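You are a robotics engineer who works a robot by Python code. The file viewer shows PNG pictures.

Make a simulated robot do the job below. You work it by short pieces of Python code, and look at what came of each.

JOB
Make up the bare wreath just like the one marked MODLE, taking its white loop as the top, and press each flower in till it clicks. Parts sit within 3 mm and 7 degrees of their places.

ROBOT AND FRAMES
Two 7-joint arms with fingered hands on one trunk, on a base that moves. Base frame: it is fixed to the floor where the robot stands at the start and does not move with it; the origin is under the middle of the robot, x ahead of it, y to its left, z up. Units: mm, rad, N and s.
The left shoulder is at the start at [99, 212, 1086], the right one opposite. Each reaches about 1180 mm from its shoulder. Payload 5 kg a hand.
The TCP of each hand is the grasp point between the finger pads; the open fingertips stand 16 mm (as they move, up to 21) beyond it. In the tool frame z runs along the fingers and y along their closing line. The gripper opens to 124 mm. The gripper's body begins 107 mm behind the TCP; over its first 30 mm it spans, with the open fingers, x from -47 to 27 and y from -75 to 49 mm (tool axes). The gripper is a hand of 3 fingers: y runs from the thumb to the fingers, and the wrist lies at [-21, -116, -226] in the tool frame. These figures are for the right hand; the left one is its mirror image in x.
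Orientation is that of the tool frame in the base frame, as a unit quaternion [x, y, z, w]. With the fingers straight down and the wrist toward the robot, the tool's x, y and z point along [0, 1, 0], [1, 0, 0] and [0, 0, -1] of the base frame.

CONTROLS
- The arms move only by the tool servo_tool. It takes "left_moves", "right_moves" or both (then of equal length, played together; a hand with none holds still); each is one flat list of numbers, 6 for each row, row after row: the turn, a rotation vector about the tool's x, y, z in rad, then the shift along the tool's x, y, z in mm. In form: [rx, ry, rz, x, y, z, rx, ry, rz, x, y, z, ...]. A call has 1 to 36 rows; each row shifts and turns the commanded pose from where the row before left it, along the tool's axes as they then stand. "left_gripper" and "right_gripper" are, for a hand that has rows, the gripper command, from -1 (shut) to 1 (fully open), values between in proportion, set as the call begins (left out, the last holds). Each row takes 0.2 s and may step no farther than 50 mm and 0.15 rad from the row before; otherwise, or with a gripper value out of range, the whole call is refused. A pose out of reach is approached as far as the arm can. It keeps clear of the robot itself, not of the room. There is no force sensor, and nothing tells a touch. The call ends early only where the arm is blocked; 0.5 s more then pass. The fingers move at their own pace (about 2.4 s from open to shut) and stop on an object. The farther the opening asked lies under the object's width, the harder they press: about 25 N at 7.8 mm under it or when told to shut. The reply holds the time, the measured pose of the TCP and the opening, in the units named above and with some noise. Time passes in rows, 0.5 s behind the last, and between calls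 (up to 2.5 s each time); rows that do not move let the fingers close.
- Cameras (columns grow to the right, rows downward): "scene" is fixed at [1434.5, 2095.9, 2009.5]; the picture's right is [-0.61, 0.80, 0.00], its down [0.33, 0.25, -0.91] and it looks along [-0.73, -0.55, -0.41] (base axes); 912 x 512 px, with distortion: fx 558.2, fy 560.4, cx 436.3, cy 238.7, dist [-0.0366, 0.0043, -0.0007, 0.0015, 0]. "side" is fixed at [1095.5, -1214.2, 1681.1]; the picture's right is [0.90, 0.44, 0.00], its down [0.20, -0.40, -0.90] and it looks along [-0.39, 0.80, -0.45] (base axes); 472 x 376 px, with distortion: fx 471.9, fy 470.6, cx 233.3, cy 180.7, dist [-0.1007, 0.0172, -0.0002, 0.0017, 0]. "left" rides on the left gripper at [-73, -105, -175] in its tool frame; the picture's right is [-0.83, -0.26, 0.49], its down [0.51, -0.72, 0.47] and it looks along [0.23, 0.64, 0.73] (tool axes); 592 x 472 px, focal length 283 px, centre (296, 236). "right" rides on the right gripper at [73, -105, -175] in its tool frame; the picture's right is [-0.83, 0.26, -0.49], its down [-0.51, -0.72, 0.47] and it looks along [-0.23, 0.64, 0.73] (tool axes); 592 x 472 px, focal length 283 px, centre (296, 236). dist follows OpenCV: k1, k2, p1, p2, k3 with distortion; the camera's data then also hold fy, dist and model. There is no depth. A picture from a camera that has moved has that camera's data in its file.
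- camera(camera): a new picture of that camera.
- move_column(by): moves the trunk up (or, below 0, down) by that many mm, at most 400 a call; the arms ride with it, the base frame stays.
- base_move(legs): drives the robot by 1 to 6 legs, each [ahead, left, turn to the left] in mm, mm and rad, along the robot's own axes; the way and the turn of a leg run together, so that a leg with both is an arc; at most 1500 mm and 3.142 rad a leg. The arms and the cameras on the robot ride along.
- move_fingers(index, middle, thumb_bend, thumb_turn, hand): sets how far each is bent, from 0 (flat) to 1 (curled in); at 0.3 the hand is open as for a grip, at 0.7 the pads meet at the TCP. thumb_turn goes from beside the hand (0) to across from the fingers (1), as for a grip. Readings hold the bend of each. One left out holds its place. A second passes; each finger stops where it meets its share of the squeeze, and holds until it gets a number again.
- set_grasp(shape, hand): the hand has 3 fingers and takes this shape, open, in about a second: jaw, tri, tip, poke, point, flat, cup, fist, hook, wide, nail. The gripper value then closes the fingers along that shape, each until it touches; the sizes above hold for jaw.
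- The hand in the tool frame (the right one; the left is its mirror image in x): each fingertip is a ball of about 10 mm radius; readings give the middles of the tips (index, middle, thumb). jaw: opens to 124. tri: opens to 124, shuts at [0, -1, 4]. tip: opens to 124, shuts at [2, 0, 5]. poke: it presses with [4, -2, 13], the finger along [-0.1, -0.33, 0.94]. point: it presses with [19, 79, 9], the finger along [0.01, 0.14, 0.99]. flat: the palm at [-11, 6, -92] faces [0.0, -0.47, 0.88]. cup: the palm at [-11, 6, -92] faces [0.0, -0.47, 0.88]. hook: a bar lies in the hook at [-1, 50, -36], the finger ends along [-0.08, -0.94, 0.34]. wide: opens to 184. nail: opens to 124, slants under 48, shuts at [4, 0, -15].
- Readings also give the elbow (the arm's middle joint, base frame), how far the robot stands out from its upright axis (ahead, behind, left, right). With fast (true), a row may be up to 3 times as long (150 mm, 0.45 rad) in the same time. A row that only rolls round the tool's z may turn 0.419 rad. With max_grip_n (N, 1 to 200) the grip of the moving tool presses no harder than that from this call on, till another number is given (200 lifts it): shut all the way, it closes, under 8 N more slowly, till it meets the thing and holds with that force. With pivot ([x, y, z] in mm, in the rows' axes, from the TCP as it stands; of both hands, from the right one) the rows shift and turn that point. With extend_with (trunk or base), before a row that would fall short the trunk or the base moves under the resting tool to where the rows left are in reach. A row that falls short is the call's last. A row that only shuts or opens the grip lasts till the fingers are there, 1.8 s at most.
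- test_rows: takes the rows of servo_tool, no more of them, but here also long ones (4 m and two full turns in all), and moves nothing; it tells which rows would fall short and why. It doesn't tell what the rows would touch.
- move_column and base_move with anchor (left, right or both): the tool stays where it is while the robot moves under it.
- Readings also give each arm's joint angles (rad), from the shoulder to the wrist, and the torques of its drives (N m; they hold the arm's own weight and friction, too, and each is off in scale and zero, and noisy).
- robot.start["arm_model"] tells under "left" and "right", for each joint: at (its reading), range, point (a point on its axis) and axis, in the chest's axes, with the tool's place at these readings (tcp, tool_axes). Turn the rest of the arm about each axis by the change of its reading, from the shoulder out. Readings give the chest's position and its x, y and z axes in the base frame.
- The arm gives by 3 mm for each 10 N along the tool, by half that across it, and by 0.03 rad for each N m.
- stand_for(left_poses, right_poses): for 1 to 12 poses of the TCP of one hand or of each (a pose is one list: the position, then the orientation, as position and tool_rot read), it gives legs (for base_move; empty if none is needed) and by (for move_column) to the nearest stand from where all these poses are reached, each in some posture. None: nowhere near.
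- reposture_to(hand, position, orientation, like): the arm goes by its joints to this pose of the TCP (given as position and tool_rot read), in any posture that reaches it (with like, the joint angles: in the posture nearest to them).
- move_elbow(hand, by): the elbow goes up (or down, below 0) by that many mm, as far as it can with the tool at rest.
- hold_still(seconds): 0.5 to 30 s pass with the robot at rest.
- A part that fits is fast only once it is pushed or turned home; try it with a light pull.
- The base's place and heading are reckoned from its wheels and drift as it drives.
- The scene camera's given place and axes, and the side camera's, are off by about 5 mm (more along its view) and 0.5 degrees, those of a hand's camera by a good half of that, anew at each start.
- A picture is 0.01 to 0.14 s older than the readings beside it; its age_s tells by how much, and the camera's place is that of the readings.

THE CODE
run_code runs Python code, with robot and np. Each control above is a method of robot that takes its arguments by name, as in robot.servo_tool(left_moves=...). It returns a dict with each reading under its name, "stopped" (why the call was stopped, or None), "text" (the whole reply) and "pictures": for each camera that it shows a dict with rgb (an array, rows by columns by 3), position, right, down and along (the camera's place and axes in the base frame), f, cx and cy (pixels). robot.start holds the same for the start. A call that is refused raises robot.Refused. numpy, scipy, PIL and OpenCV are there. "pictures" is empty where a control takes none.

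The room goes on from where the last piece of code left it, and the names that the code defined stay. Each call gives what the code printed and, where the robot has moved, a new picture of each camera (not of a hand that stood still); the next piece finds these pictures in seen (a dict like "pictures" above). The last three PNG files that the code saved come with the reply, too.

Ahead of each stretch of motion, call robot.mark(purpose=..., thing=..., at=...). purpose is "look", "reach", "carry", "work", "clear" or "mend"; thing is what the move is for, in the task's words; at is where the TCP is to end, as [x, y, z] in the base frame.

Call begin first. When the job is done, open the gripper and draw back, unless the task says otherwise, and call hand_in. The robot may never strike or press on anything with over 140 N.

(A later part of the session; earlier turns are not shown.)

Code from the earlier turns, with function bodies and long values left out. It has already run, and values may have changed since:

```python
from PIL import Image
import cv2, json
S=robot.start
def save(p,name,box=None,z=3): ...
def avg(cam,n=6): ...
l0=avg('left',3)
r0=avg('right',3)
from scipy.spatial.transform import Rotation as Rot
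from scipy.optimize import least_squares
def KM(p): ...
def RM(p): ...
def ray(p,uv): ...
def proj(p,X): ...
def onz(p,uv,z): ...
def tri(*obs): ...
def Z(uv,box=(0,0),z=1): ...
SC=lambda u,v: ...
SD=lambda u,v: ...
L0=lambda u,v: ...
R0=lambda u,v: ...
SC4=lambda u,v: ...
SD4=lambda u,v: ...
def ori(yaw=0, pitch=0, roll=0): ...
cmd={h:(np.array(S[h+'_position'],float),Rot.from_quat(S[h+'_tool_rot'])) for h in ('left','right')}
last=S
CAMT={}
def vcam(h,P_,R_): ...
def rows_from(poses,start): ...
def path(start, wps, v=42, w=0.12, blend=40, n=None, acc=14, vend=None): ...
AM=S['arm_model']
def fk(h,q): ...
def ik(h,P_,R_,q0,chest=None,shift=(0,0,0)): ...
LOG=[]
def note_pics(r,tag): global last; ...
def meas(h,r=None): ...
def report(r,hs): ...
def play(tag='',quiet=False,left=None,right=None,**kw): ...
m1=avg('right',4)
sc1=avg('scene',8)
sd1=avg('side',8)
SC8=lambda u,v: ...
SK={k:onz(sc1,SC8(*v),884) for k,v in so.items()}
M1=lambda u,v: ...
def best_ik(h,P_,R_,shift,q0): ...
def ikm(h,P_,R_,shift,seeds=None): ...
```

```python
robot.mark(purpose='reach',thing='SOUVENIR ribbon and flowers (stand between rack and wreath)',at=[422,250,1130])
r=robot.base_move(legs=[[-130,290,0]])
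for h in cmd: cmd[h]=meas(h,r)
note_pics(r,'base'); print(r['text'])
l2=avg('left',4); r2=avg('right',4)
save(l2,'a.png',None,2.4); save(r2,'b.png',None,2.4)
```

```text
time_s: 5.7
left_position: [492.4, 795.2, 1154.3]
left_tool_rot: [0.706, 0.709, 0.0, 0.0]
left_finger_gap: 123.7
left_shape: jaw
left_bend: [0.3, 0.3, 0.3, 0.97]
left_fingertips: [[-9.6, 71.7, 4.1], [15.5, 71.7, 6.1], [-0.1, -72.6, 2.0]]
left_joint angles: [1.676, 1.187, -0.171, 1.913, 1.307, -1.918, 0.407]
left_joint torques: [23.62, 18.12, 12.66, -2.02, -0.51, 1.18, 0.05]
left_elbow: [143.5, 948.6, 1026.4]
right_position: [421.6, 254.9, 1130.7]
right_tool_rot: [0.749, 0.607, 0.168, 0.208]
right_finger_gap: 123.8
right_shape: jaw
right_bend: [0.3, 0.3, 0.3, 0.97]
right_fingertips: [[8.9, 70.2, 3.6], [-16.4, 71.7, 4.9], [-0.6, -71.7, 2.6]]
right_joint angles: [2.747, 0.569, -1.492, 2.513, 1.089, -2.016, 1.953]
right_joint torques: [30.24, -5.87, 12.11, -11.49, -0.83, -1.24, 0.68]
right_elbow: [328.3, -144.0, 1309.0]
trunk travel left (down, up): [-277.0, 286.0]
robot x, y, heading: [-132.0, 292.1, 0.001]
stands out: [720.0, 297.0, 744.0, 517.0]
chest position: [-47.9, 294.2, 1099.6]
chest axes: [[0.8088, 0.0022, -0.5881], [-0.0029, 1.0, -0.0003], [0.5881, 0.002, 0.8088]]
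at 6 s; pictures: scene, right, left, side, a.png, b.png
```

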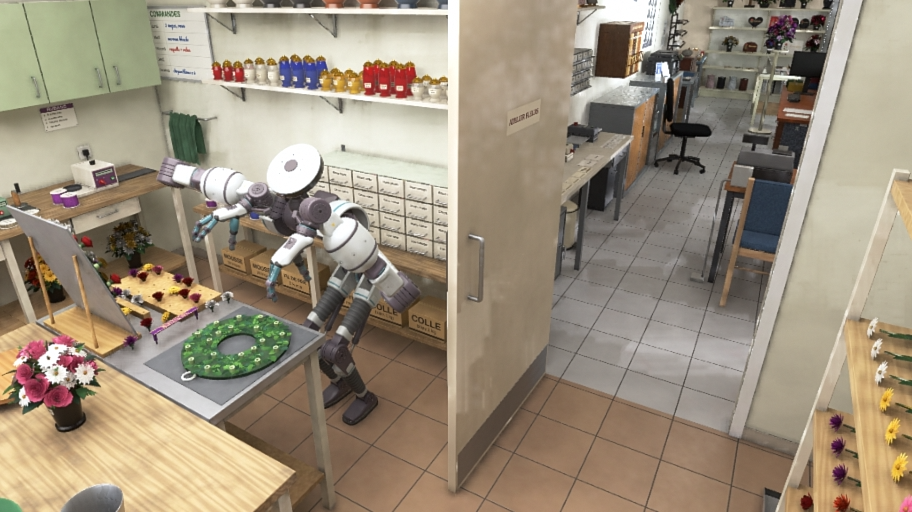

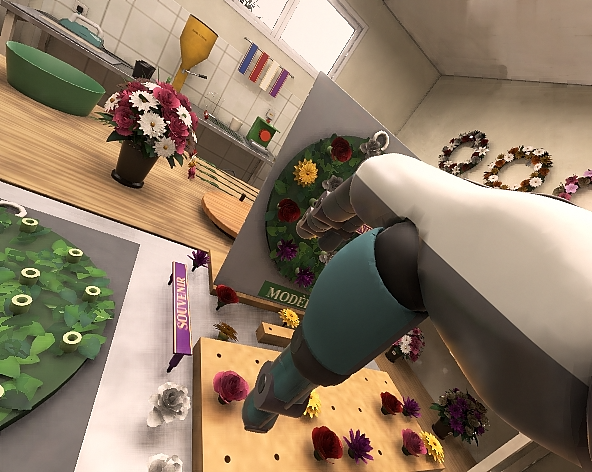

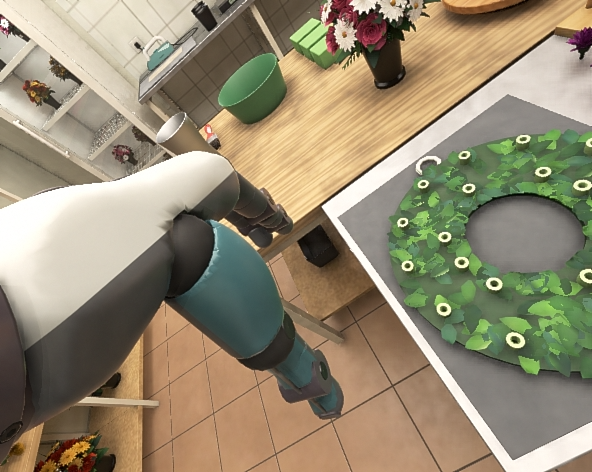

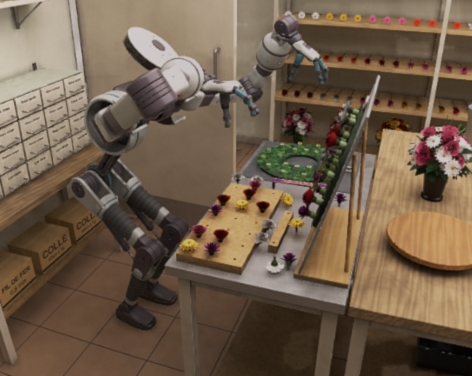

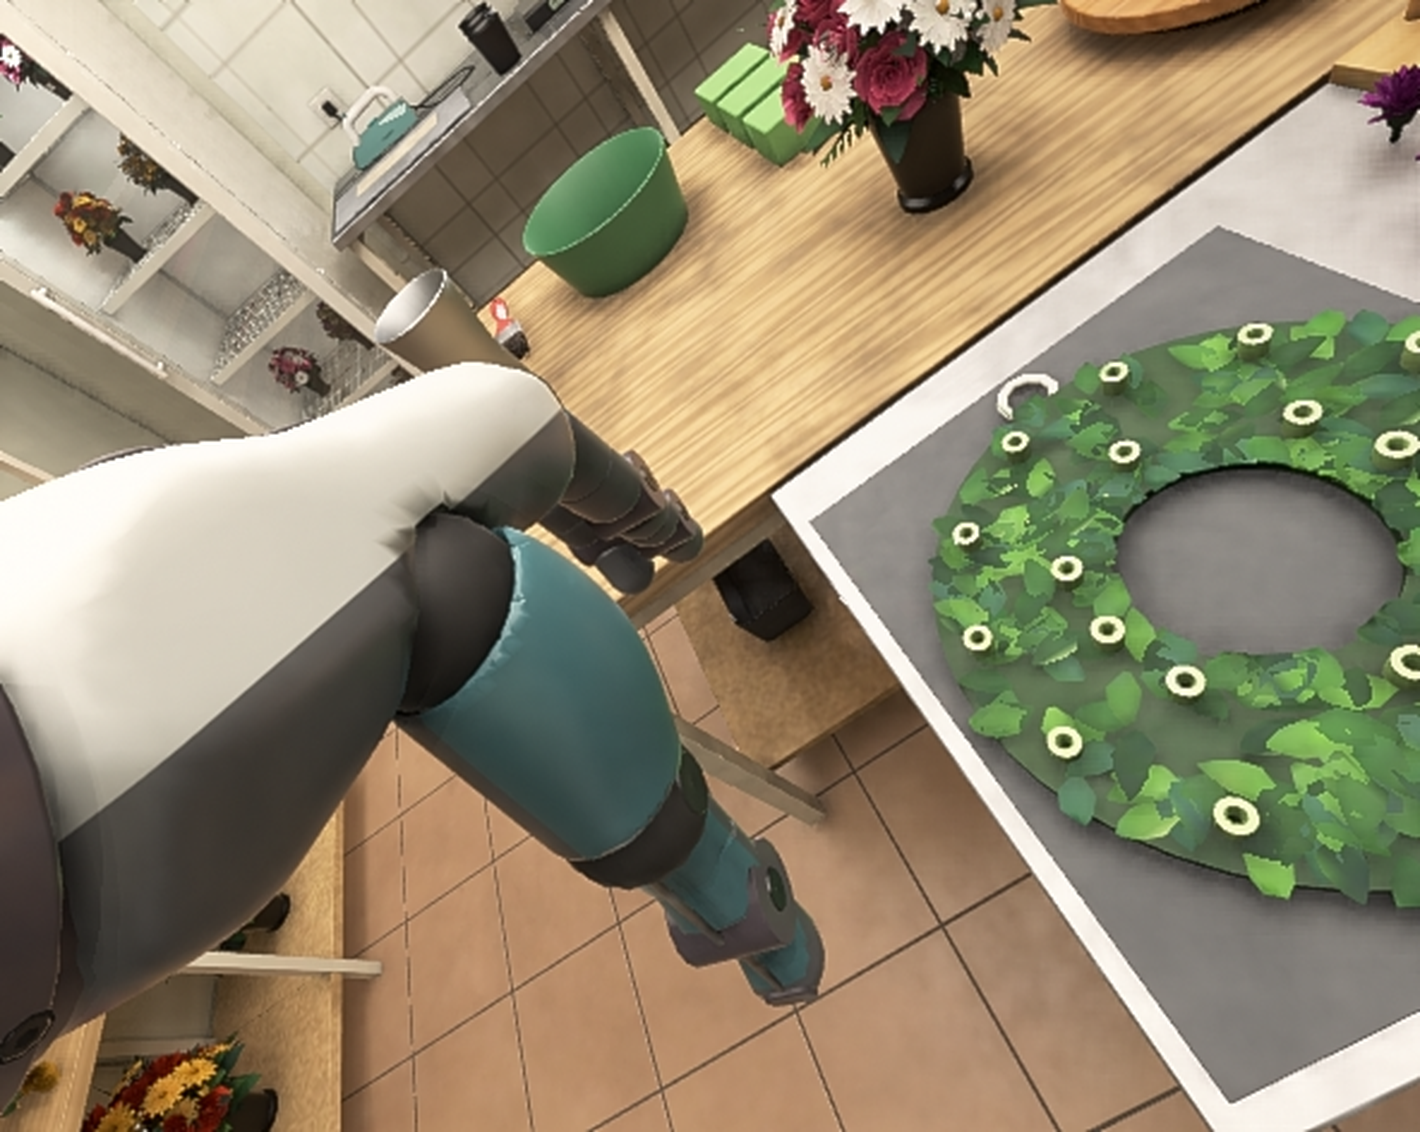

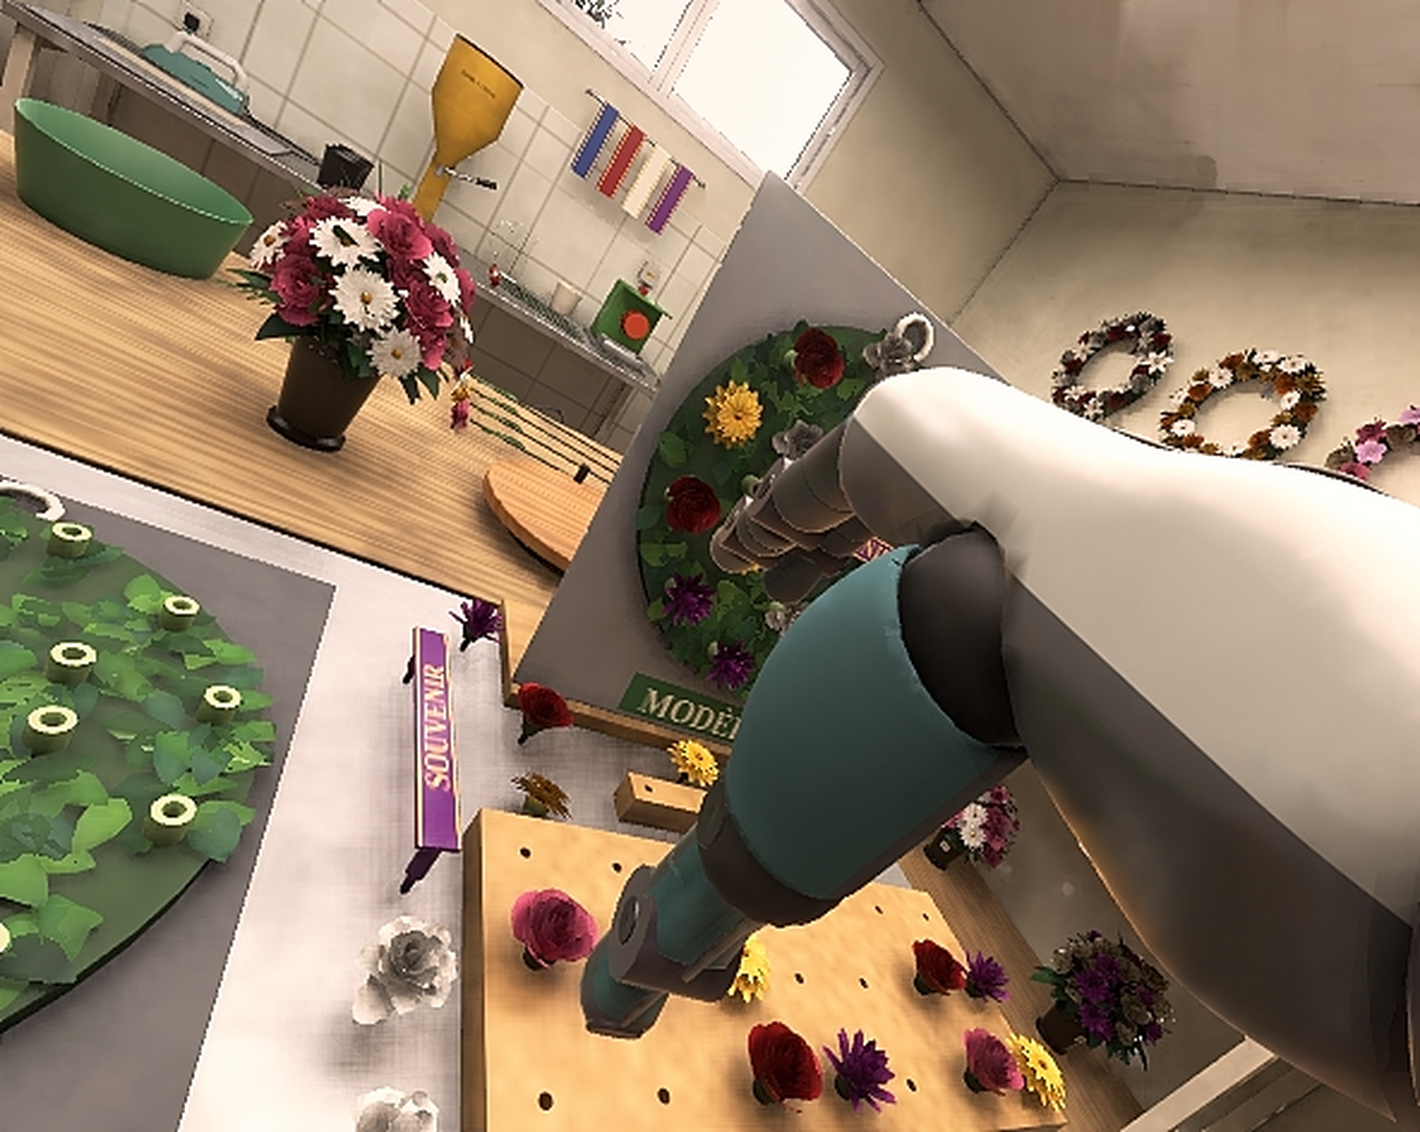

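```python
def montage(items,name,cols=3,size=440):
    ims=[]
    for p,(u,v),h in items:
        rgb=p['rgb'] if isinstance(p,dict) else p
        s=size/(2*h); M=np.array([[s,0,size/2-s*u],[0,s,size/2-s*v]])
        ims.append(cv2.warpAffine(rgb,M,(size,size),flags=cv2.INTER_CUBIC))
    while len(ims)%cols: ims.append(np.zeros_like(ims[0]))
    Image.fromarray(np.vstack([np.hstack(ims[i:i+cols]) for i in range(0,len(ims),cols)])).save(name)
montage([(r2,(72,341),22),(l2,(515,340),22),(l0,(529,462),22),(r2,(180,355),28),(r2,(178,272),28),(r2,(226,297),22),(r2,(226,332),22),(r2,(168,404),32),(r2,(230,388),30)],'a.png')
montage([(m1,(265,358),24),(m1,(162,378),28),(m1,(223,383),24),(r0,(140,358),32),(r0,(204,376),28),(r0,(272,345),28),(r0,(40,75),50),(r0,(90,168),40),(l0,(560,195),32)],'b.png')
```

```text
at 6 s; pictures: a.png, b.png
```

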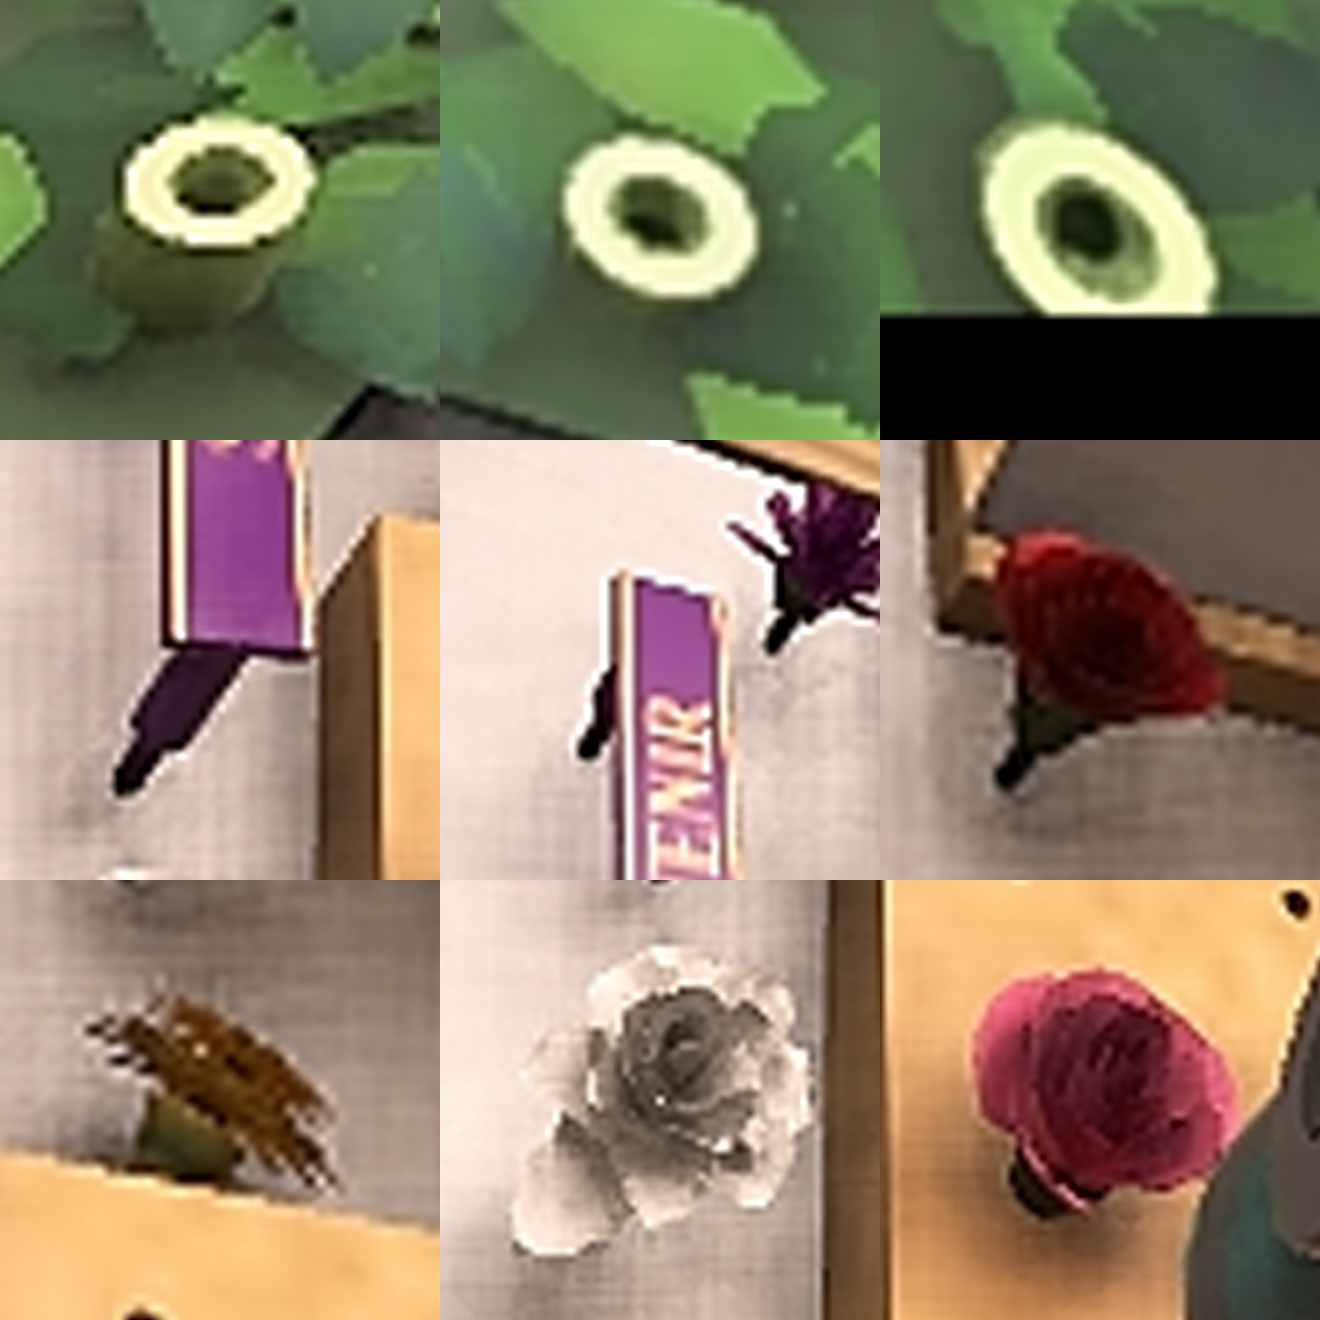

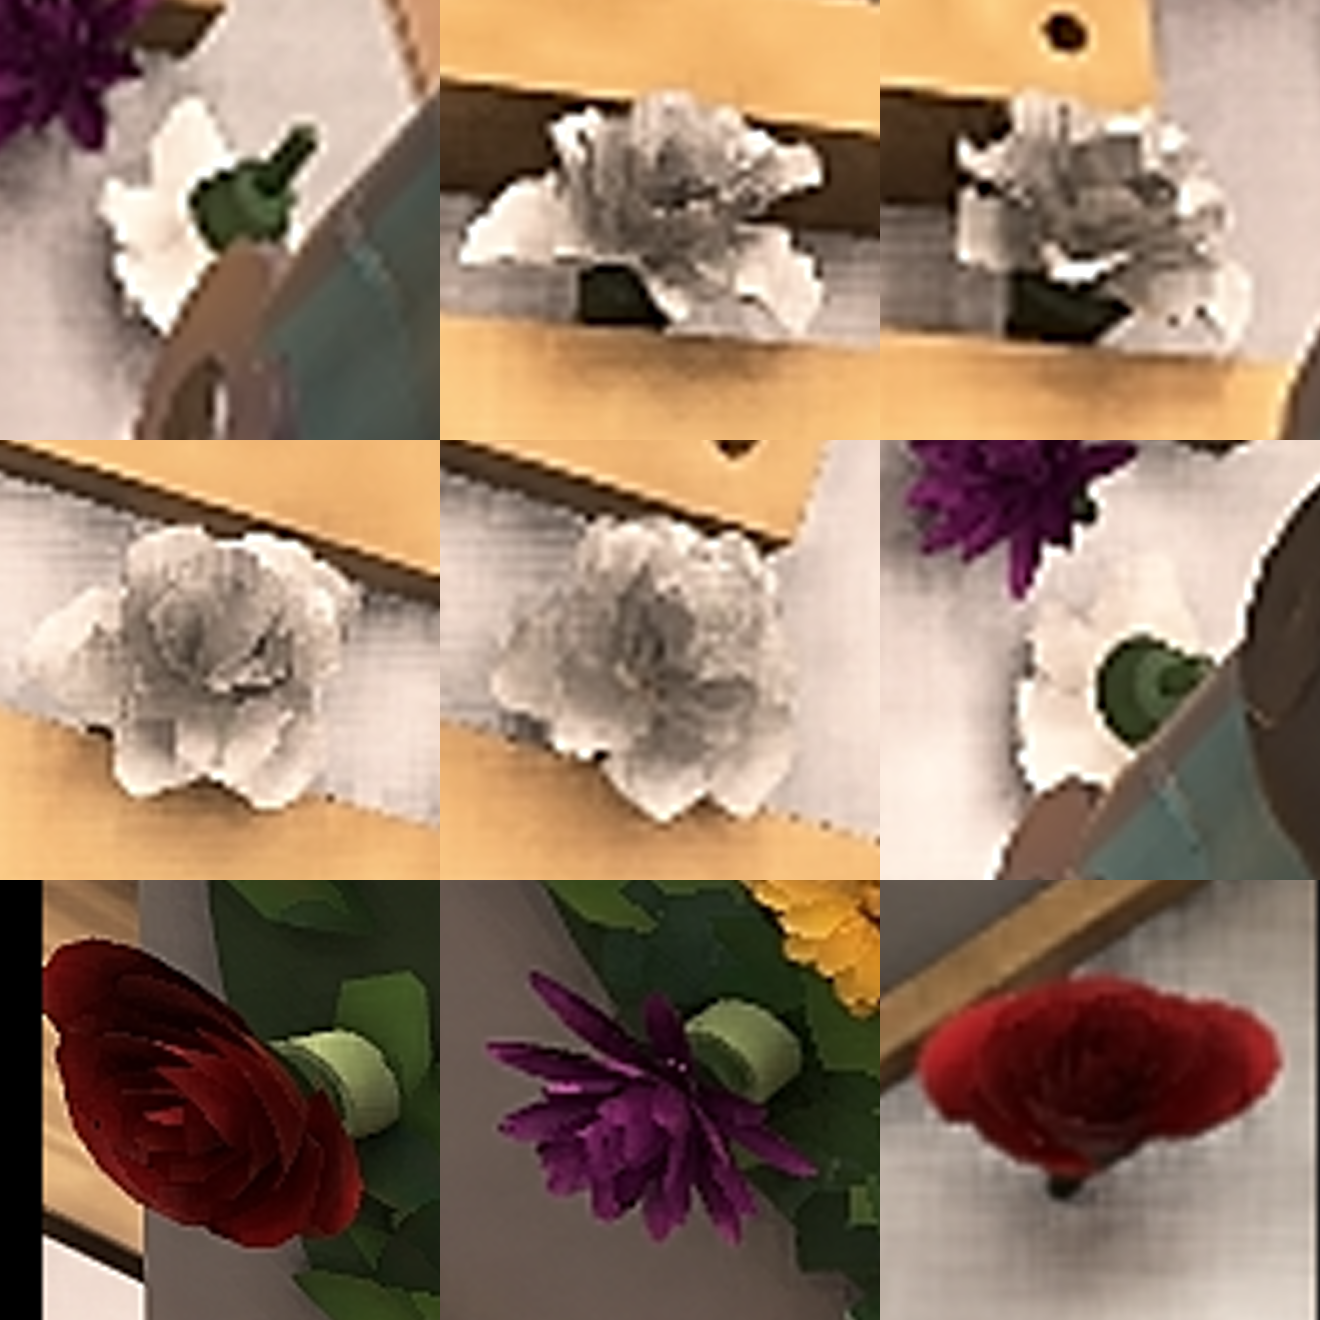

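```python
from scipy import ndimage as ndi
def sample(rgb,uv,ch=None):
    im=rgb if ch is None else rgb[...,ch]
    return ndi.map_coordinates(im.astype(float),[uv[...,1],uv[...,0]],order=1,mode='constant',cval=np.nan)
def rect(p,c,half=20,res=0.5,ch=0):
    g=np.arange(-half,half+1e-6,res);X,Y=np.meshgrid(g,g,indexing='ij')
    pts=np.c_[X.ravel()+c[0],Y.ravel()+c[1],np.full(X.size,c[2])]
    uv=proj(p,pts).reshape(len(g),len(g),2)
    return g,sample(p['rgb'],uv,ch)
def find_ring(p,c,search=10,rin=5.7,rout=10.7,ret=False):
    g,I=rect(p,c,half=search+15)
    if np.isnan(I).mean()>0.45: return None
    bad=np.isnan(I);I=np.nan_to_num(I,nan=90)
    gg=np.arange(-14,14.01,.5);rr=np.hypot(*np.meshgrid(gg,gg))
    T=(1/(1+np.exp(-(rr-rin)/.5)))*(1/(1+np.exp((rr-rout)/.5)))
    sc=cv2.matchTemplate(I.astype(np.float32),T.astype(np.float32),cv2.TM_CCOEFF_NORMED)
    i,j=np.unravel_index(sc.argmax(),sc.shape)
    if i in(0,sc.shape[0]-1) or j in(0,sc.shape[1]-1): return None
    if bad[i+5:i+52,j+5:j+52][rr[5:52,5:52]<11.5].any(): return None
    di=.5*(sc[i-1,j]-sc[i+1,j])/(sc[i-1,j]-2*sc[i,j]+sc[i+1,j]);dj=.5*(sc[i,j-1]-sc[i,j+1])/(sc[i,j-1]-2*sc[i,j]+sc[i,j+1])
    X=np.array([c[0]+g[0]+14+(i+di)*.5,c[1]+g[0]+14+(j+dj)*.5,c[2]])
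    if ret: return X,I[i:i+57,j:j+57],rr
    return proj(p,X),sc[i,j],X
for nm,p in [('l0',l0),('l2',l2),('r2',r2),('sc',sc1),('sd',sd1)]:
    print(nm)
    for k,v in SK.items():
        f=find_ring(p,v,search=14)
        if f and f[1]>0.55: print('  ',k,f[0],round(float(f[1]),2),f[2]-v)
X,I,rr=find_ring(l2,SK['O8'],search=14,ret=True)
print([(r_,int(I[(rr>=r_-.25)&(rr<r_+.25)].mean())) for r_ in np.arange(0.5,14,.5).tolist()])
```

```text
l0
   O1 [347.1 293.5] 0.79 [14.1 -1.1  0. ]
   O2 [397.7 289.4] 0.75 [13.3 -1.   0. ]
   O3 [455.  313.9] 0.77 [13.7 -1.7  0. ]
   O4 [506.  373.6] 0.75 [12.1 -2.6  0. ]
   O10 [276.7 422.3] 0.78 [14.2  4.7  0. ]
   O12 [307.9 319.7] 0.8 [13.6  0.3  0. ]
   I1 [343.3 338. ] 0.79 [13.7  0.9  0. ]
   I2 [406.5 337.8] 0.78 [13.7 -0.6  0. ]
   I3 [435.3 366.7] 0.75 [12.3 -1.   0. ]
   I4 [455.2 409.3] 0.75 [12.6 -0.2  0. ]
   I7 [320.8 433.2] 0.78 [12.9  3.2  0. ]
l2
   O2 [522.7 138.5] 0.75 [14.3  3.2  0. ]
   O8 [514.7 339.4] 0.73 [12.9  8.   0. ]
   O9 [443.  308.2] 0.78 [13.5  8.9  0. ]
   O12 [422.6 183.5] 0.83 [14.6  5.4  0. ]
   I1 [468.2 187.7] 0.8 [14.5  5.7  0. ]
   I2 [542.6 171.2] 0.78 [14.6  3.8  0. ]
   I6 [493.7 283.1] 0.78 [13.5  7.   0. ]
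   I7 [461.2 261.6] 0.75 [13.6  7.9  0. ]
   I8 [444.  236.4] 0.78 [13.9  7.6  0. ]
r2
   O1 [ 30.1 221.3] 0.65 [9.6 9.1 0. ]
   O2 [ 75.1 251.6] 0.69 [ 9.2 10.2  0. ]
   O3 [ 92.7 290. ] 0.73 [9.4 9.3 0. ]
   O4 [ 72.3 337.1] 0.73 [7.3 8.1 0. ]
   I2 [ 30.4 272.1] 0.75 [ 9.2 10.2  0. ]
   I3 [ 21.6 299.3] 0.7 [ 7.6 10.1  0. ]
sc
   O1 [190.5 358.5] 0.63 [ 0.5 -0.9  0. ]
   O2 [187.3 345.8] 0.6 [ 0.2 -0.5  0. ]
   O3 [197.2 332.1] 0.6 [-0.1 -1.1  0. ]
   O5 [238.4 315.8] 0.55 [-0.5 -2.5  0. ]
   O6 [259.8 315.8] 0.62 [-0.4 -2.1  0. ]
   O7 [275.9 322. ] 0.64 [-0.9 -0.6  0. ]
   O8 [281.5 333.1] 0.61 [ 0.3 -1.1  0. ]
   O9 [275.2 346.9] 0.66 [0.5 0.5 0. ]
   O10 [256.9 359.3] 0.69 [1.1 0.6 0. ]
   O11 [231.2 366.8] 0.58 [ 1.4 -0.8  0. ]
   O12 [206.7 366.5] 0.68 [ 0.2 -0.5  0. ]
   I1 [213.2 353.2] 0.67 [ 0.1 -0.3  0. ]
   I2 [208.9 339. ] 0.63 [ 0.3 -0.8  0. ]
   I3 [217.9 331.9] 0.6 [-0.  -0.5  0. ]
   I4 [230.3 326. ] 0.61 [-1.3 -1.9  0. ]
   I6 [261.8 339.7] 0.64 [ 0.4 -0.1  0. ]
   I7 [253.2 347.4] 0.62 [ 0.6 -0.1  0. ]
   I8 [240.7 353.5] 0.64 [-0.3 -0.2  0. ]
sd
   O3 [303.7 173.6] 0.58 [-5.9 11.5  0. ]
   I2 [308.7 166.2] 0.58 [-8.2 14.3  0. ]
[(0.5, 52), (1.0, 50), (1.5, 49), (2.0, 52), (2.5, 56), (3.0, 68), (3.5, 87), (4.0, 114), (4.5, 156), (5.0, 200), (5.5, 230), (6.0, 243), (6.5, 246), (7.0, 246), (7.5, 246), (8.0, 242), (8.5, 225), (9.0, 188), (9.5, 140), (10.0, 99), (10.5, 82), (11.0, 77), (11.5, 80), (12.0, 82), (12.5, 83), (13.0, 84), (13.5, 84)]
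at 6 s; pictures: none, as the robot has not moved
```

```python
np.set_printoptions(precision=2)
for nm,p,r,h in [('r0',r0,S,'right'),('m1',m1,LOG[0]['r'],'right'),('r2',r2,LOG[1]['r'],'right'),('l0',l0,S,'left'),('l2',l2,LOG[1]['r'],'left')]:
    P_,R_=meas(h,r); print(nm,r[h+'_tool_rot'],R_.inv().apply(p['position']-P_),np.degrees(Rot.from_matrix(CAMT[h][1].T@RM(p)@R_.as_matrix()).as_rotvec()))
for e in LOG:
    for h in ('left','right'):
        if h in e['pics']: print(e['tag'],h,e['pics'][h]['position'],e['pics'][h]['along'].tolist())
print(m1['position'],r2['position'],l2['position'])
print(seen.keys(), [ (k,seen[k]['position']) for k in seen])
```

```text
r0 [0.707, 0.707, 0.0, 0.0] [  72.1 -104.1 -175.1] [0. 0. 0.]
m1 [0.75, 0.604, 0.169, 0.209] [  72.62 -104.54 -176.01] [-0.13 -0.17  0.12]
r2 [0.749, 0.607, 0.168, 0.208] [  74.08 -106.66 -175.93] [ 0.05 -0.08  0.07]
l0 [0.707, 0.707, -0.001, 0.0] [ -73.75 -105.75 -174.95] [-0. -0.  0.]
l2 [0.706, 0.709, 0.0, 0.0] [ -73.26 -104.61 -175.  ] [ 0.02 -0.09 -0.14]
[ 391.1   69.  1226.9] [ 258.9  365.2 1226.5] [ 388.1  721.5 1329.3]
dict_keys(['scene', 'right', 'left', 'side']) [('scene', array([1434.5, 2095.9, 2009.5])), ('right', array([ 258.9,  365.2, 1226.5])), ('left', array([ 388.1,  721.5, 1329.3])), ('side', array([ 1095.5, -1214.2,  1681.1]))]
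at 6 s; pictures: none, as the robot has not moved
```

```python
np.set_printoptions(precision=1)
SKN=['O%d'%i for i in range(1,13)]+['I%d'%i for i in range(1,9)]
def wreath(w):
    cx,cy,z,yaw,ro,ri,rr=w; out={}
    for i in range(12):
        a=yaw-np.radians(15+30*i); out['O%d'%(i+1)]=np.array([cx+ro*np.cos(a),cy+ro*np.sin(a),z])
    for i,(d,r_) in enumerate([(0,ri),(60,ri),(90,rr),(120,ri),(180,ri),(240,ri),(270,rr),(300,ri)]):
        a=yaw-np.radians(d); out['I%d'%(i+1)]=np.array([cx+r_*np.cos(a),cy+r_*np.sin(a),z])
    return out
def rack(b):
    x,y,z,yaw,px,py=b; out={}
    for i in range(3):
        for j in range(7):
            d=np.array([(i-1)*px,(j-3)*py]); c,s=np.cos(yaw),np.sin(yaw)
            out['H%d%d'%(i,j)]=np.array([x+c*d[0]-s*d[1],y+s*d[0]+c*d[1],z])
    return out
VIEWS={}  # name: dict(p,cam,stand,obs)
def addview(nm,p,cam,stand=1): VIEWS[nm]=dict(p=p,cam=cam,stand=stand,obs={})
for nm,p,cam,st in [('l0',l0,'left',0),('r0',r0,'right',0),('m1',m1,'right',0),('l2',l2,'left',1),('r2',r2,'right',1),('sc',sc1,'scene',1),('sd',sd1,'side',1)]: addview(nm,p,cam,st)
BA=dict(w=np.array([573,542,884,np.radians(6.7),160,95,92.]),b=np.array([526,-27,886,np.radians(6.6),70,70.]),left=np.zeros(6),right=np.zeros(6),scene=np.zeros(6),side=np.zeros(6),drift=np.zeros(3))
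def corr(p,cam,stand=1,B=None,own=None):
    B=B or BA; c=B[cam].copy()
    if own is not None: c=c+own
    M=RM(p); pos=np.array(p['position'],float)+M.T@c[:3]; M=Rot.from_rotvec(c[3:]).as_matrix().T@M
    if stand==0:
        d=B['drift'];Rz=Rot.from_euler('z',d[2]).as_matrix(); pos=Rz@pos+np.array([d[0],d[1],0]); M=M@Rz.T
    q=dict(p); q.update(position=pos,right=M[0],down=M[1],along=M[2]); return q
def find_hole(p,c,search=9):
    g,I=rect(p,c,half=search+8,ch=0)
    if np.isnan(I).any(): return None
    gg=np.arange(-7,7.01,.5);rr=np.hypot(*np.meshgrid(gg,gg)); T=1/(1+np.exp(-(rr-3.6)/.7))
    sc=cv2.matchTemplate(I.astype(np.float32),T.astype(np.float32),cv2.TM_CCOEFF_NORMED)
    i,j=np.unravel_index(sc.argmax(),sc.shape)
    if i in(0,sc.shape[0]-1) or j in(0,sc.shape[1]-1): return None
    if np.median(I[i:i+29,j:j+29][rr>5.5])<150 or I[i:i+29,j:j+29][rr>6].std()>22: return None
    di=.5*(sc[i-1,j]-sc[i+1,j])/(sc[i-1,j]-2*sc[i,j]+sc[i+1,j]);dj=.5*(sc[i,j-1]-sc[i,j+1])/(sc[i,j-1]-2*sc[i,j]+sc[i,j+1])
    X=np.array([c[0]+g[0]+7+(i+di)*.5,c[1]+g[0]+7+(j+dj)*.5,c[2]])
    return proj(p,X),sc[i,j],X
EMPTY={'H02','H05','H06','H12','H13','H20','H21','H22','H23','H25','H26'}
def front(p,X): return (X-p['position'])@np.array(p['along'])>50
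def detect(nm,search=8,thr=0.72,socks=None,verbose=True):
    V=VIEWS[nm]; p=corr(V['p'],V['cam'],V['stand']); fixed=V['cam'] in('scene','side')
    for k,X in wreath(BA['w']).items():
        if socks is not None and k not in socks: continue
        if not front(p,X): continue
        f=find_ring(p,X,search=search,rin=4.7,rout=9.3)
        if f and f[1]>(0.6 if fixed else thr): V['obs'][k]=f[0]
    for k,X in rack(BA['b']).items():
        if k in EMPTY and front(p,X):
            f=find_hole(p,X,search=search+1)
            if f and f[1]>0.8: V['obs'][k]=f[0]
    if verbose: print(nm,list(V['obs']))
for nm in VIEWS: detect(nm,search=14)
FREE={}
def run_ba(verbose=True,own_t=0.4,own_r=0.0006):
    keys=['w','b','left','right','scene','side','drift']; hv=[n for n,V in VIEWS.items() if V['cam'] in('left','right') and V['obs']]
    fk_=list(FREE)
    x0=np.concatenate([BA[k] for k in keys]+[VIEWS[n].get('own',np.zeros(6)) for n in hv]+[FREE[k] for k in fk_])
    def unp(x):
        B={};i=0
        for k in keys: B[k]=x[i:i+len(BA[k])];i+=len(BA[k])
        O={}
        for n in hv: O[n]=x[i:i+6];i+=6
        F={}
        for k in fk_: F[k]=x[i:i+3];i+=3
        return B,O,F
    def res(x,show=False):
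        B,O,F=unp(x);pts={**wreath(B['w']),**rack(B['b']),**F};out=[]
        for n,V in VIEWS.items():
            if not V['obs']: continue
            p=corr(V['p'],V['cam'],V['stand'],B,O.get(n)); ks=list(V['obs'])
            e=np.atleast_2d(proj(p,[pts[k] for k in ks]))-np.array([V['obs'][k] for k in ks])
            sg=np.array([0.6 if k in F else 0.25 for k in ks])[:,None]
            out.append((e/sg).ravel())
            if show: print(n,len(ks),'rms px %.2f'%np.sqrt((e**2).mean()),'worst',ks[np.abs(e).max(1).argmax()],'%.2f'%np.abs(e).max(), '' if n not in O else (O[n][:3].round(1),np.degrees(O[n][3:]).round(2).tolist()))
        pri=[B['left']/np.r_[[2.5]*3,[.004]*3],B['right']/np.r_[[2.5]*3,[.004]*3],B['scene']/np.r_[5,5,10,[.009]*3],B['side']/np.r_[5,5,10,[.009]*3],B['drift']/np.array([5,5,.006])]
        for n in hv: pri.append(O[n]/np.r_[[own_t]*3,[own_r]*3])
        d=np.concatenate(out); d=np.sign(d)*np.sqrt(2*4*(np.sqrt(1+d**2/4)-1))
        return np.concatenate([d]+pri)
    s=least_squares(res,x0,x_scale='jac'); B,O,F=unp(s.x)
    BA.update({k:v.copy() for k,v in B.items()}); FREE.update({k:v.copy() for k,v in F.items()})
    for n in hv: VIEWS[n]['own']=O[n].copy()
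    sd=unp(np.sqrt(np.diag(np.linalg.pinv(s.jac.T@s.jac))))[0]
    if verbose: res(s.x,True)
    print('wreath',BA['w'],np.degrees(BA['w'][3]).round(2),'sd',sd['w'][:3]);print('rack',BA['b'],np.degrees(BA['b'][3]).round(2),'sd',sd['b'][:3])
    for k in ('left','right','scene','side'): print(k,BA[k][:3],np.degrees(BA[k][3:]).round(2).tolist(),'sd',sd[k][:3])
    print('drift',BA['drift'][:2],np.degrees(BA['drift'][2]).round(2))
def V_(nm):
    V=VIEWS[nm]; return corr(V['p'],V['cam'],V['stand'],None,V.get('own'))
run_ba()
for nm in VIEWS: VIEWS[nm]['obs']={}; detect(nm,search=5)
run_ba()
```

```text
l0 ['O1', 'O2', 'O3', 'O4', 'O10', 'O12', 'I1', 'I2', 'I3', 'I4', 'I7']
r0 ['H20', 'H21', 'H22', 'H23']
m1 ['H20', 'H22', 'H23']
l2 ['O1', 'O2', 'O8', 'O9', 'O10', 'O11', 'O12', 'I1', 'I2', 'I6', 'I7', 'I8']
r2 ['O1', 'O2', 'O3', 'O4', 'I2', 'I3', 'H02', 'H12', 'H13', 'H20', 'H21', 'H25', 'H26']
sc ['O1', 'O2', 'O3', 'O5', 'O6', 'O7', 'O8', 'O9', 'O10', 'O11', 'O12', 'I1', 'I2', 'I3', 'I4', 'I5', 'I6', 'I7', 'I8', 'H05', 'H26']
sd ['H02', 'H06', 'H13', 'H20', 'H21', 'H22', 'H23', 'H26']
l0 11 rms px 0.03 worst O10 0.06 (array([-0.3, -0.1,  0.1]), [0.01, -0.02, 0.01])
r0 4 rms px 0.10 worst H23 0.20 (array([-0.2, -0.2,  0. ]), [0.01, -0.01, 0.01])
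m1 3 rms px 0.14 worst H23 0.21 (array([ 0.5,  0.4, -0. ]), [-0.01, 0.02, -0.03])
l2 12 rms px 0.06 worst O10 0.11 (array([ 0.3,  0.1, -0.1]), [-0.0, 0.02, -0.0])
r2 13 rms px 0.09 worst O2 0.22 (array([-0.2, -0.2,  0.1]), [-0.0, -0.0, 0.02])
sc 21 rms px 0.10 worst I7 0.21 
sd 8 rms px 0.06 worst H13 0.17 
wreath [570.8 544.6 891.1   0.1 160.1  95.1  92.1] 6.17 sd [1.5 1.7 1.5]
rack [532.  -18.6 886.9   0.1  70.2  70.2] 6.26 sd [1.4 2.5 1.3]
left [-0.4  0.3 -1.5] [0.1, 0.11, 0.22] sd [1.9 1.5 1.4]
right [ 2.  -1.2  4.1] [0.09, 0.04, 0.12] sd [1.7 1.7 1.5]
scene [ 3.7 -0.3 -6.8] [-0.13, -0.06, 0.39] sd [3.9 3.8 6.9]
side [ 0.6 -1.9  5.2] [-0.04, 0.41, -0.02] sd [4.  4.  7.2]
drift [-1.8  5.8] 0.14
l0 ['O1', 'O2', 'O3', 'O4', 'O10', 'O12', 'I1', 'I2', 'I3', 'I4', 'I7']
r0 ['H20', 'H21', 'H22', 'H23']
m1 ['H20', 'H22', 'H23']
l2 ['O1', 'O2', 'O8', 'O9', 'O10', 'O11', 'O12', 'I1', 'I2', 'I6', 'I7', 'I8']
r2 ['O1', 'O2', 'O3', 'O4', 'I2', 'I3', 'H02', 'H05', 'H12', 'H13', 'H20', 'H21', 'H25', 'H26']
sc ['O1', 'O2', 'O3', 'O5', 'O6', 'O7', 'O8', 'O9', 'O10', 'O11', 'O12', 'I1', 'I2', 'I3', 'I4', 'I5', 'I6', 'I7', 'I8', 'H05', 'H13', 'H21', 'H23', 'H26']
sd ['O3', 'O4', 'O5', 'O8', 'I2', 'I3', 'I4', 'I6', 'H02', 'H06', 'H13', 'H20', 'H21', 'H22', 'H23', 'H26']
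l0 11 rms px 0.03 worst O10 0.07 (array([-0.3, -0.1,  0.1]), [0.01, -0.02, 0.01])
r0 4 rms px 0.10 worst H23 0.19 (array([-0.3, -0.2,  0. ]), [0.01, -0.01, 0.01])
m1 3 rms px 0.15 worst H23 0.23 (array([ 0.4,  0.4, -0. ]), [-0.01, 0.01, -0.02])
l2 12 rms px 0.06 worst O10 0.12 (array([ 0.3,  0.1, -0.1]), [-0.01, 0.02, -0.0])
r2 14 rms px 0.09 worst O2 0.22 (array([-0.1, -0.2,  0.2]), [0.0, 0.0, 0.02])
sc 24 rms px 0.11 worst H13 0.35 
sd 16 rms px 0.11 worst O8 0.27 
wreath [571.2 544.5 891.    0.1 160.2  95.2  92.1] 6.18 sd [1.4 1.7 1.4]
rack [532.2 -18.5 886.9   0.1  70.2  70.1] 6.23 sd [1.4 2.4 1.3]
left [-0.3  0.  -1.3] [0.11, 0.1, 0.21] sd [1.9 1.4 1.3]
right [ 2.  -1.2  4.6] [0.07, 0.03, 0.14] sd [1.6 1.6 1.4]
scene [ 4.7  0.3 -8.2] [-0.11, -0.08, 0.41] sd [3.7 3.5 6.6]
side [ 0.1 -2.6  5.8] [-0.07, 0.43, -0.04] sd [3.7 3.5 6.7]
drift [-1.8  5.9] 0.13
at 6 s; pictures: none, as the robot has not moved
```

```python
def grid_montage(items,name,cols=3,size=440):
    # crops with pixel grid labels
    ims=[]
    for p,(u,v),h,*marks in items:
        rgb=p['rgb']; s=size/(2*h); M=np.array([[s,0,size/2-s*u],[0,s,size/2-s*v]])
        im=cv2.warpAffine(rgb,M,(size,size),flags=cv2.INTER_CUBIC); st=5 if h<=16 else 10 if h<=45 else 20
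        for a in range(int(np.ceil((u-h)/st))*st,int(u+h)+1,st):
            x=int(round(size/2+s*(a-u))); cv2.line(im,(x,0),(x,8),(0,255,255),1); cv2.putText(im,str(a),(x-12,20),0,.4,(0,120,255),1)
        for a in range(int(np.ceil((v-h)/st))*st,int(v+h)+1,st):
            y=int(round(size/2+s*(a-v))); cv2.line(im,(0,y),(8,y),(0,255,255),1); cv2.putText(im,str(a),(10,y+4),0,.4,(0,120,255),1)
        for mk in marks:
            mk=np.atleast_2d(mk); q=(mk-np.array([u,v]))*s+size/2
            if len(q)>8: cv2.polylines(im,[np.round(q*16).astype(np.int32)],False,(0,255,255),1,cv2.LINE_AA,4)
            else:
                for a in q: cv2.circle(im,tuple(np.round(a*16).astype(int).tolist()),32,(0,255,255),-1,cv2.LINE_AA,4)
        ims.append(im)
    while len(ims)%cols: ims.append(np.zeros_like(ims[0]))
    Image.fromarray(np.vstack([np.hstack(ims[i:i+cols]) for i in range(0,len(ims),cols)])).save(name)
    global MONT; MONT=(items,cols,size)
def MP(x,y):
    items,cols,size=MONT; i=int(y//size)*cols+int(x//size); p,(u,v),h=items[i][:3]; s=size/(2*h)
    return p,(u+(x%size-size/2)/s,v+(y%size-size/2)/s)
grid_montage([(V_('l0'),(476,220),16),(V_('r2'),(178,272),16),(V_('r2'),(180,360),16),(V_('sc'),(157,336),12),(V_('sc'),(195,312),12),(V_('sd'),(276,183),12),(V_('sd'),(320,186),12),(V_('l2'),(580,44),16),(V_('r2'),(198,260),16)],'a.png')
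```

```text
at 6 s; pictures: a.png
```

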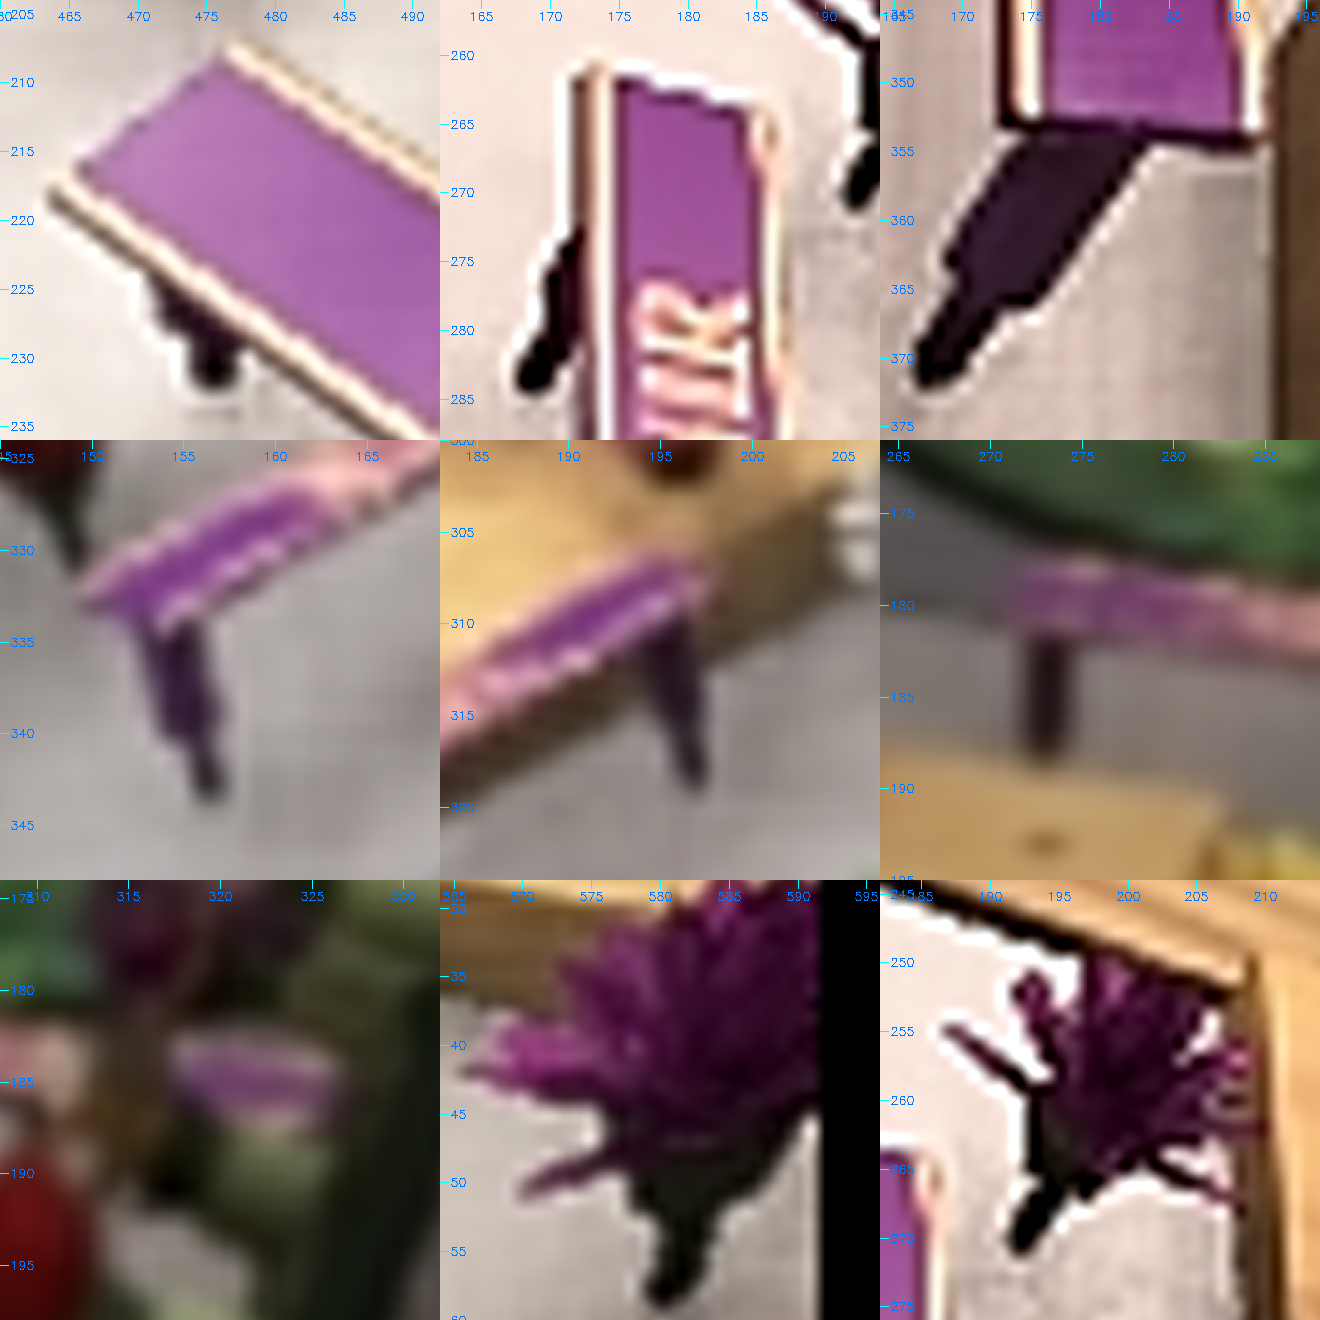

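```python
print('far left corner',tri(MP(50,186),MP(585,62)))
print('far right corner',tri(MP(232,38),MP(780,106)))
print('far tip',tri(MP(213,370),MP(533,378),MP(209,792)))
print('near tip',tri(MP(938,368),MP(695,782)))
print('purple tip',tri(MP(664,1290),MP(1021,1242),(V_('sc'),Z((256,622),(90,245),6)),(V_('sd'),Z((1075,455),(160,130),6))))
zt=tri(MP(50,186),MP(585,62))[0][2]
print(onz(*MP(1015,120),zt),onz(*MP(1273,140),zt))
print('mat corner',tri((V_('l0'),Z((968,524),(0,0),2.4)),(V_('l2'),Z((1219,225),(0,0),2.4)),(V_('r2'),Z((335,586),(0,0),2.4))))
```

```text
far left corner (array([740.8, 307.9, 910. ]), array([0.6, 0.6]))
far right corner (array([746. , 283.1, 910.7]), array([0.6, 0.6]))
far tip (array([736.5, 294. , 860.9]), array([0.4, 0.4, 0.3]))
near tip (array([554.9, 261.2, 859.8]), array([0.3, 0.3]))
purple tip (array([806. , 255.9, 861.6]), array([0.5, 0.8, 0.4, 1.1]))
[542.9 272.5 910. ] [547.9 247.4 910. ]
mat corner (array([824. , 371.7, 863.2]), array([0.6, 0.1, 0.6]))
at 6 s; pictures: none, as the robot has not moved
```

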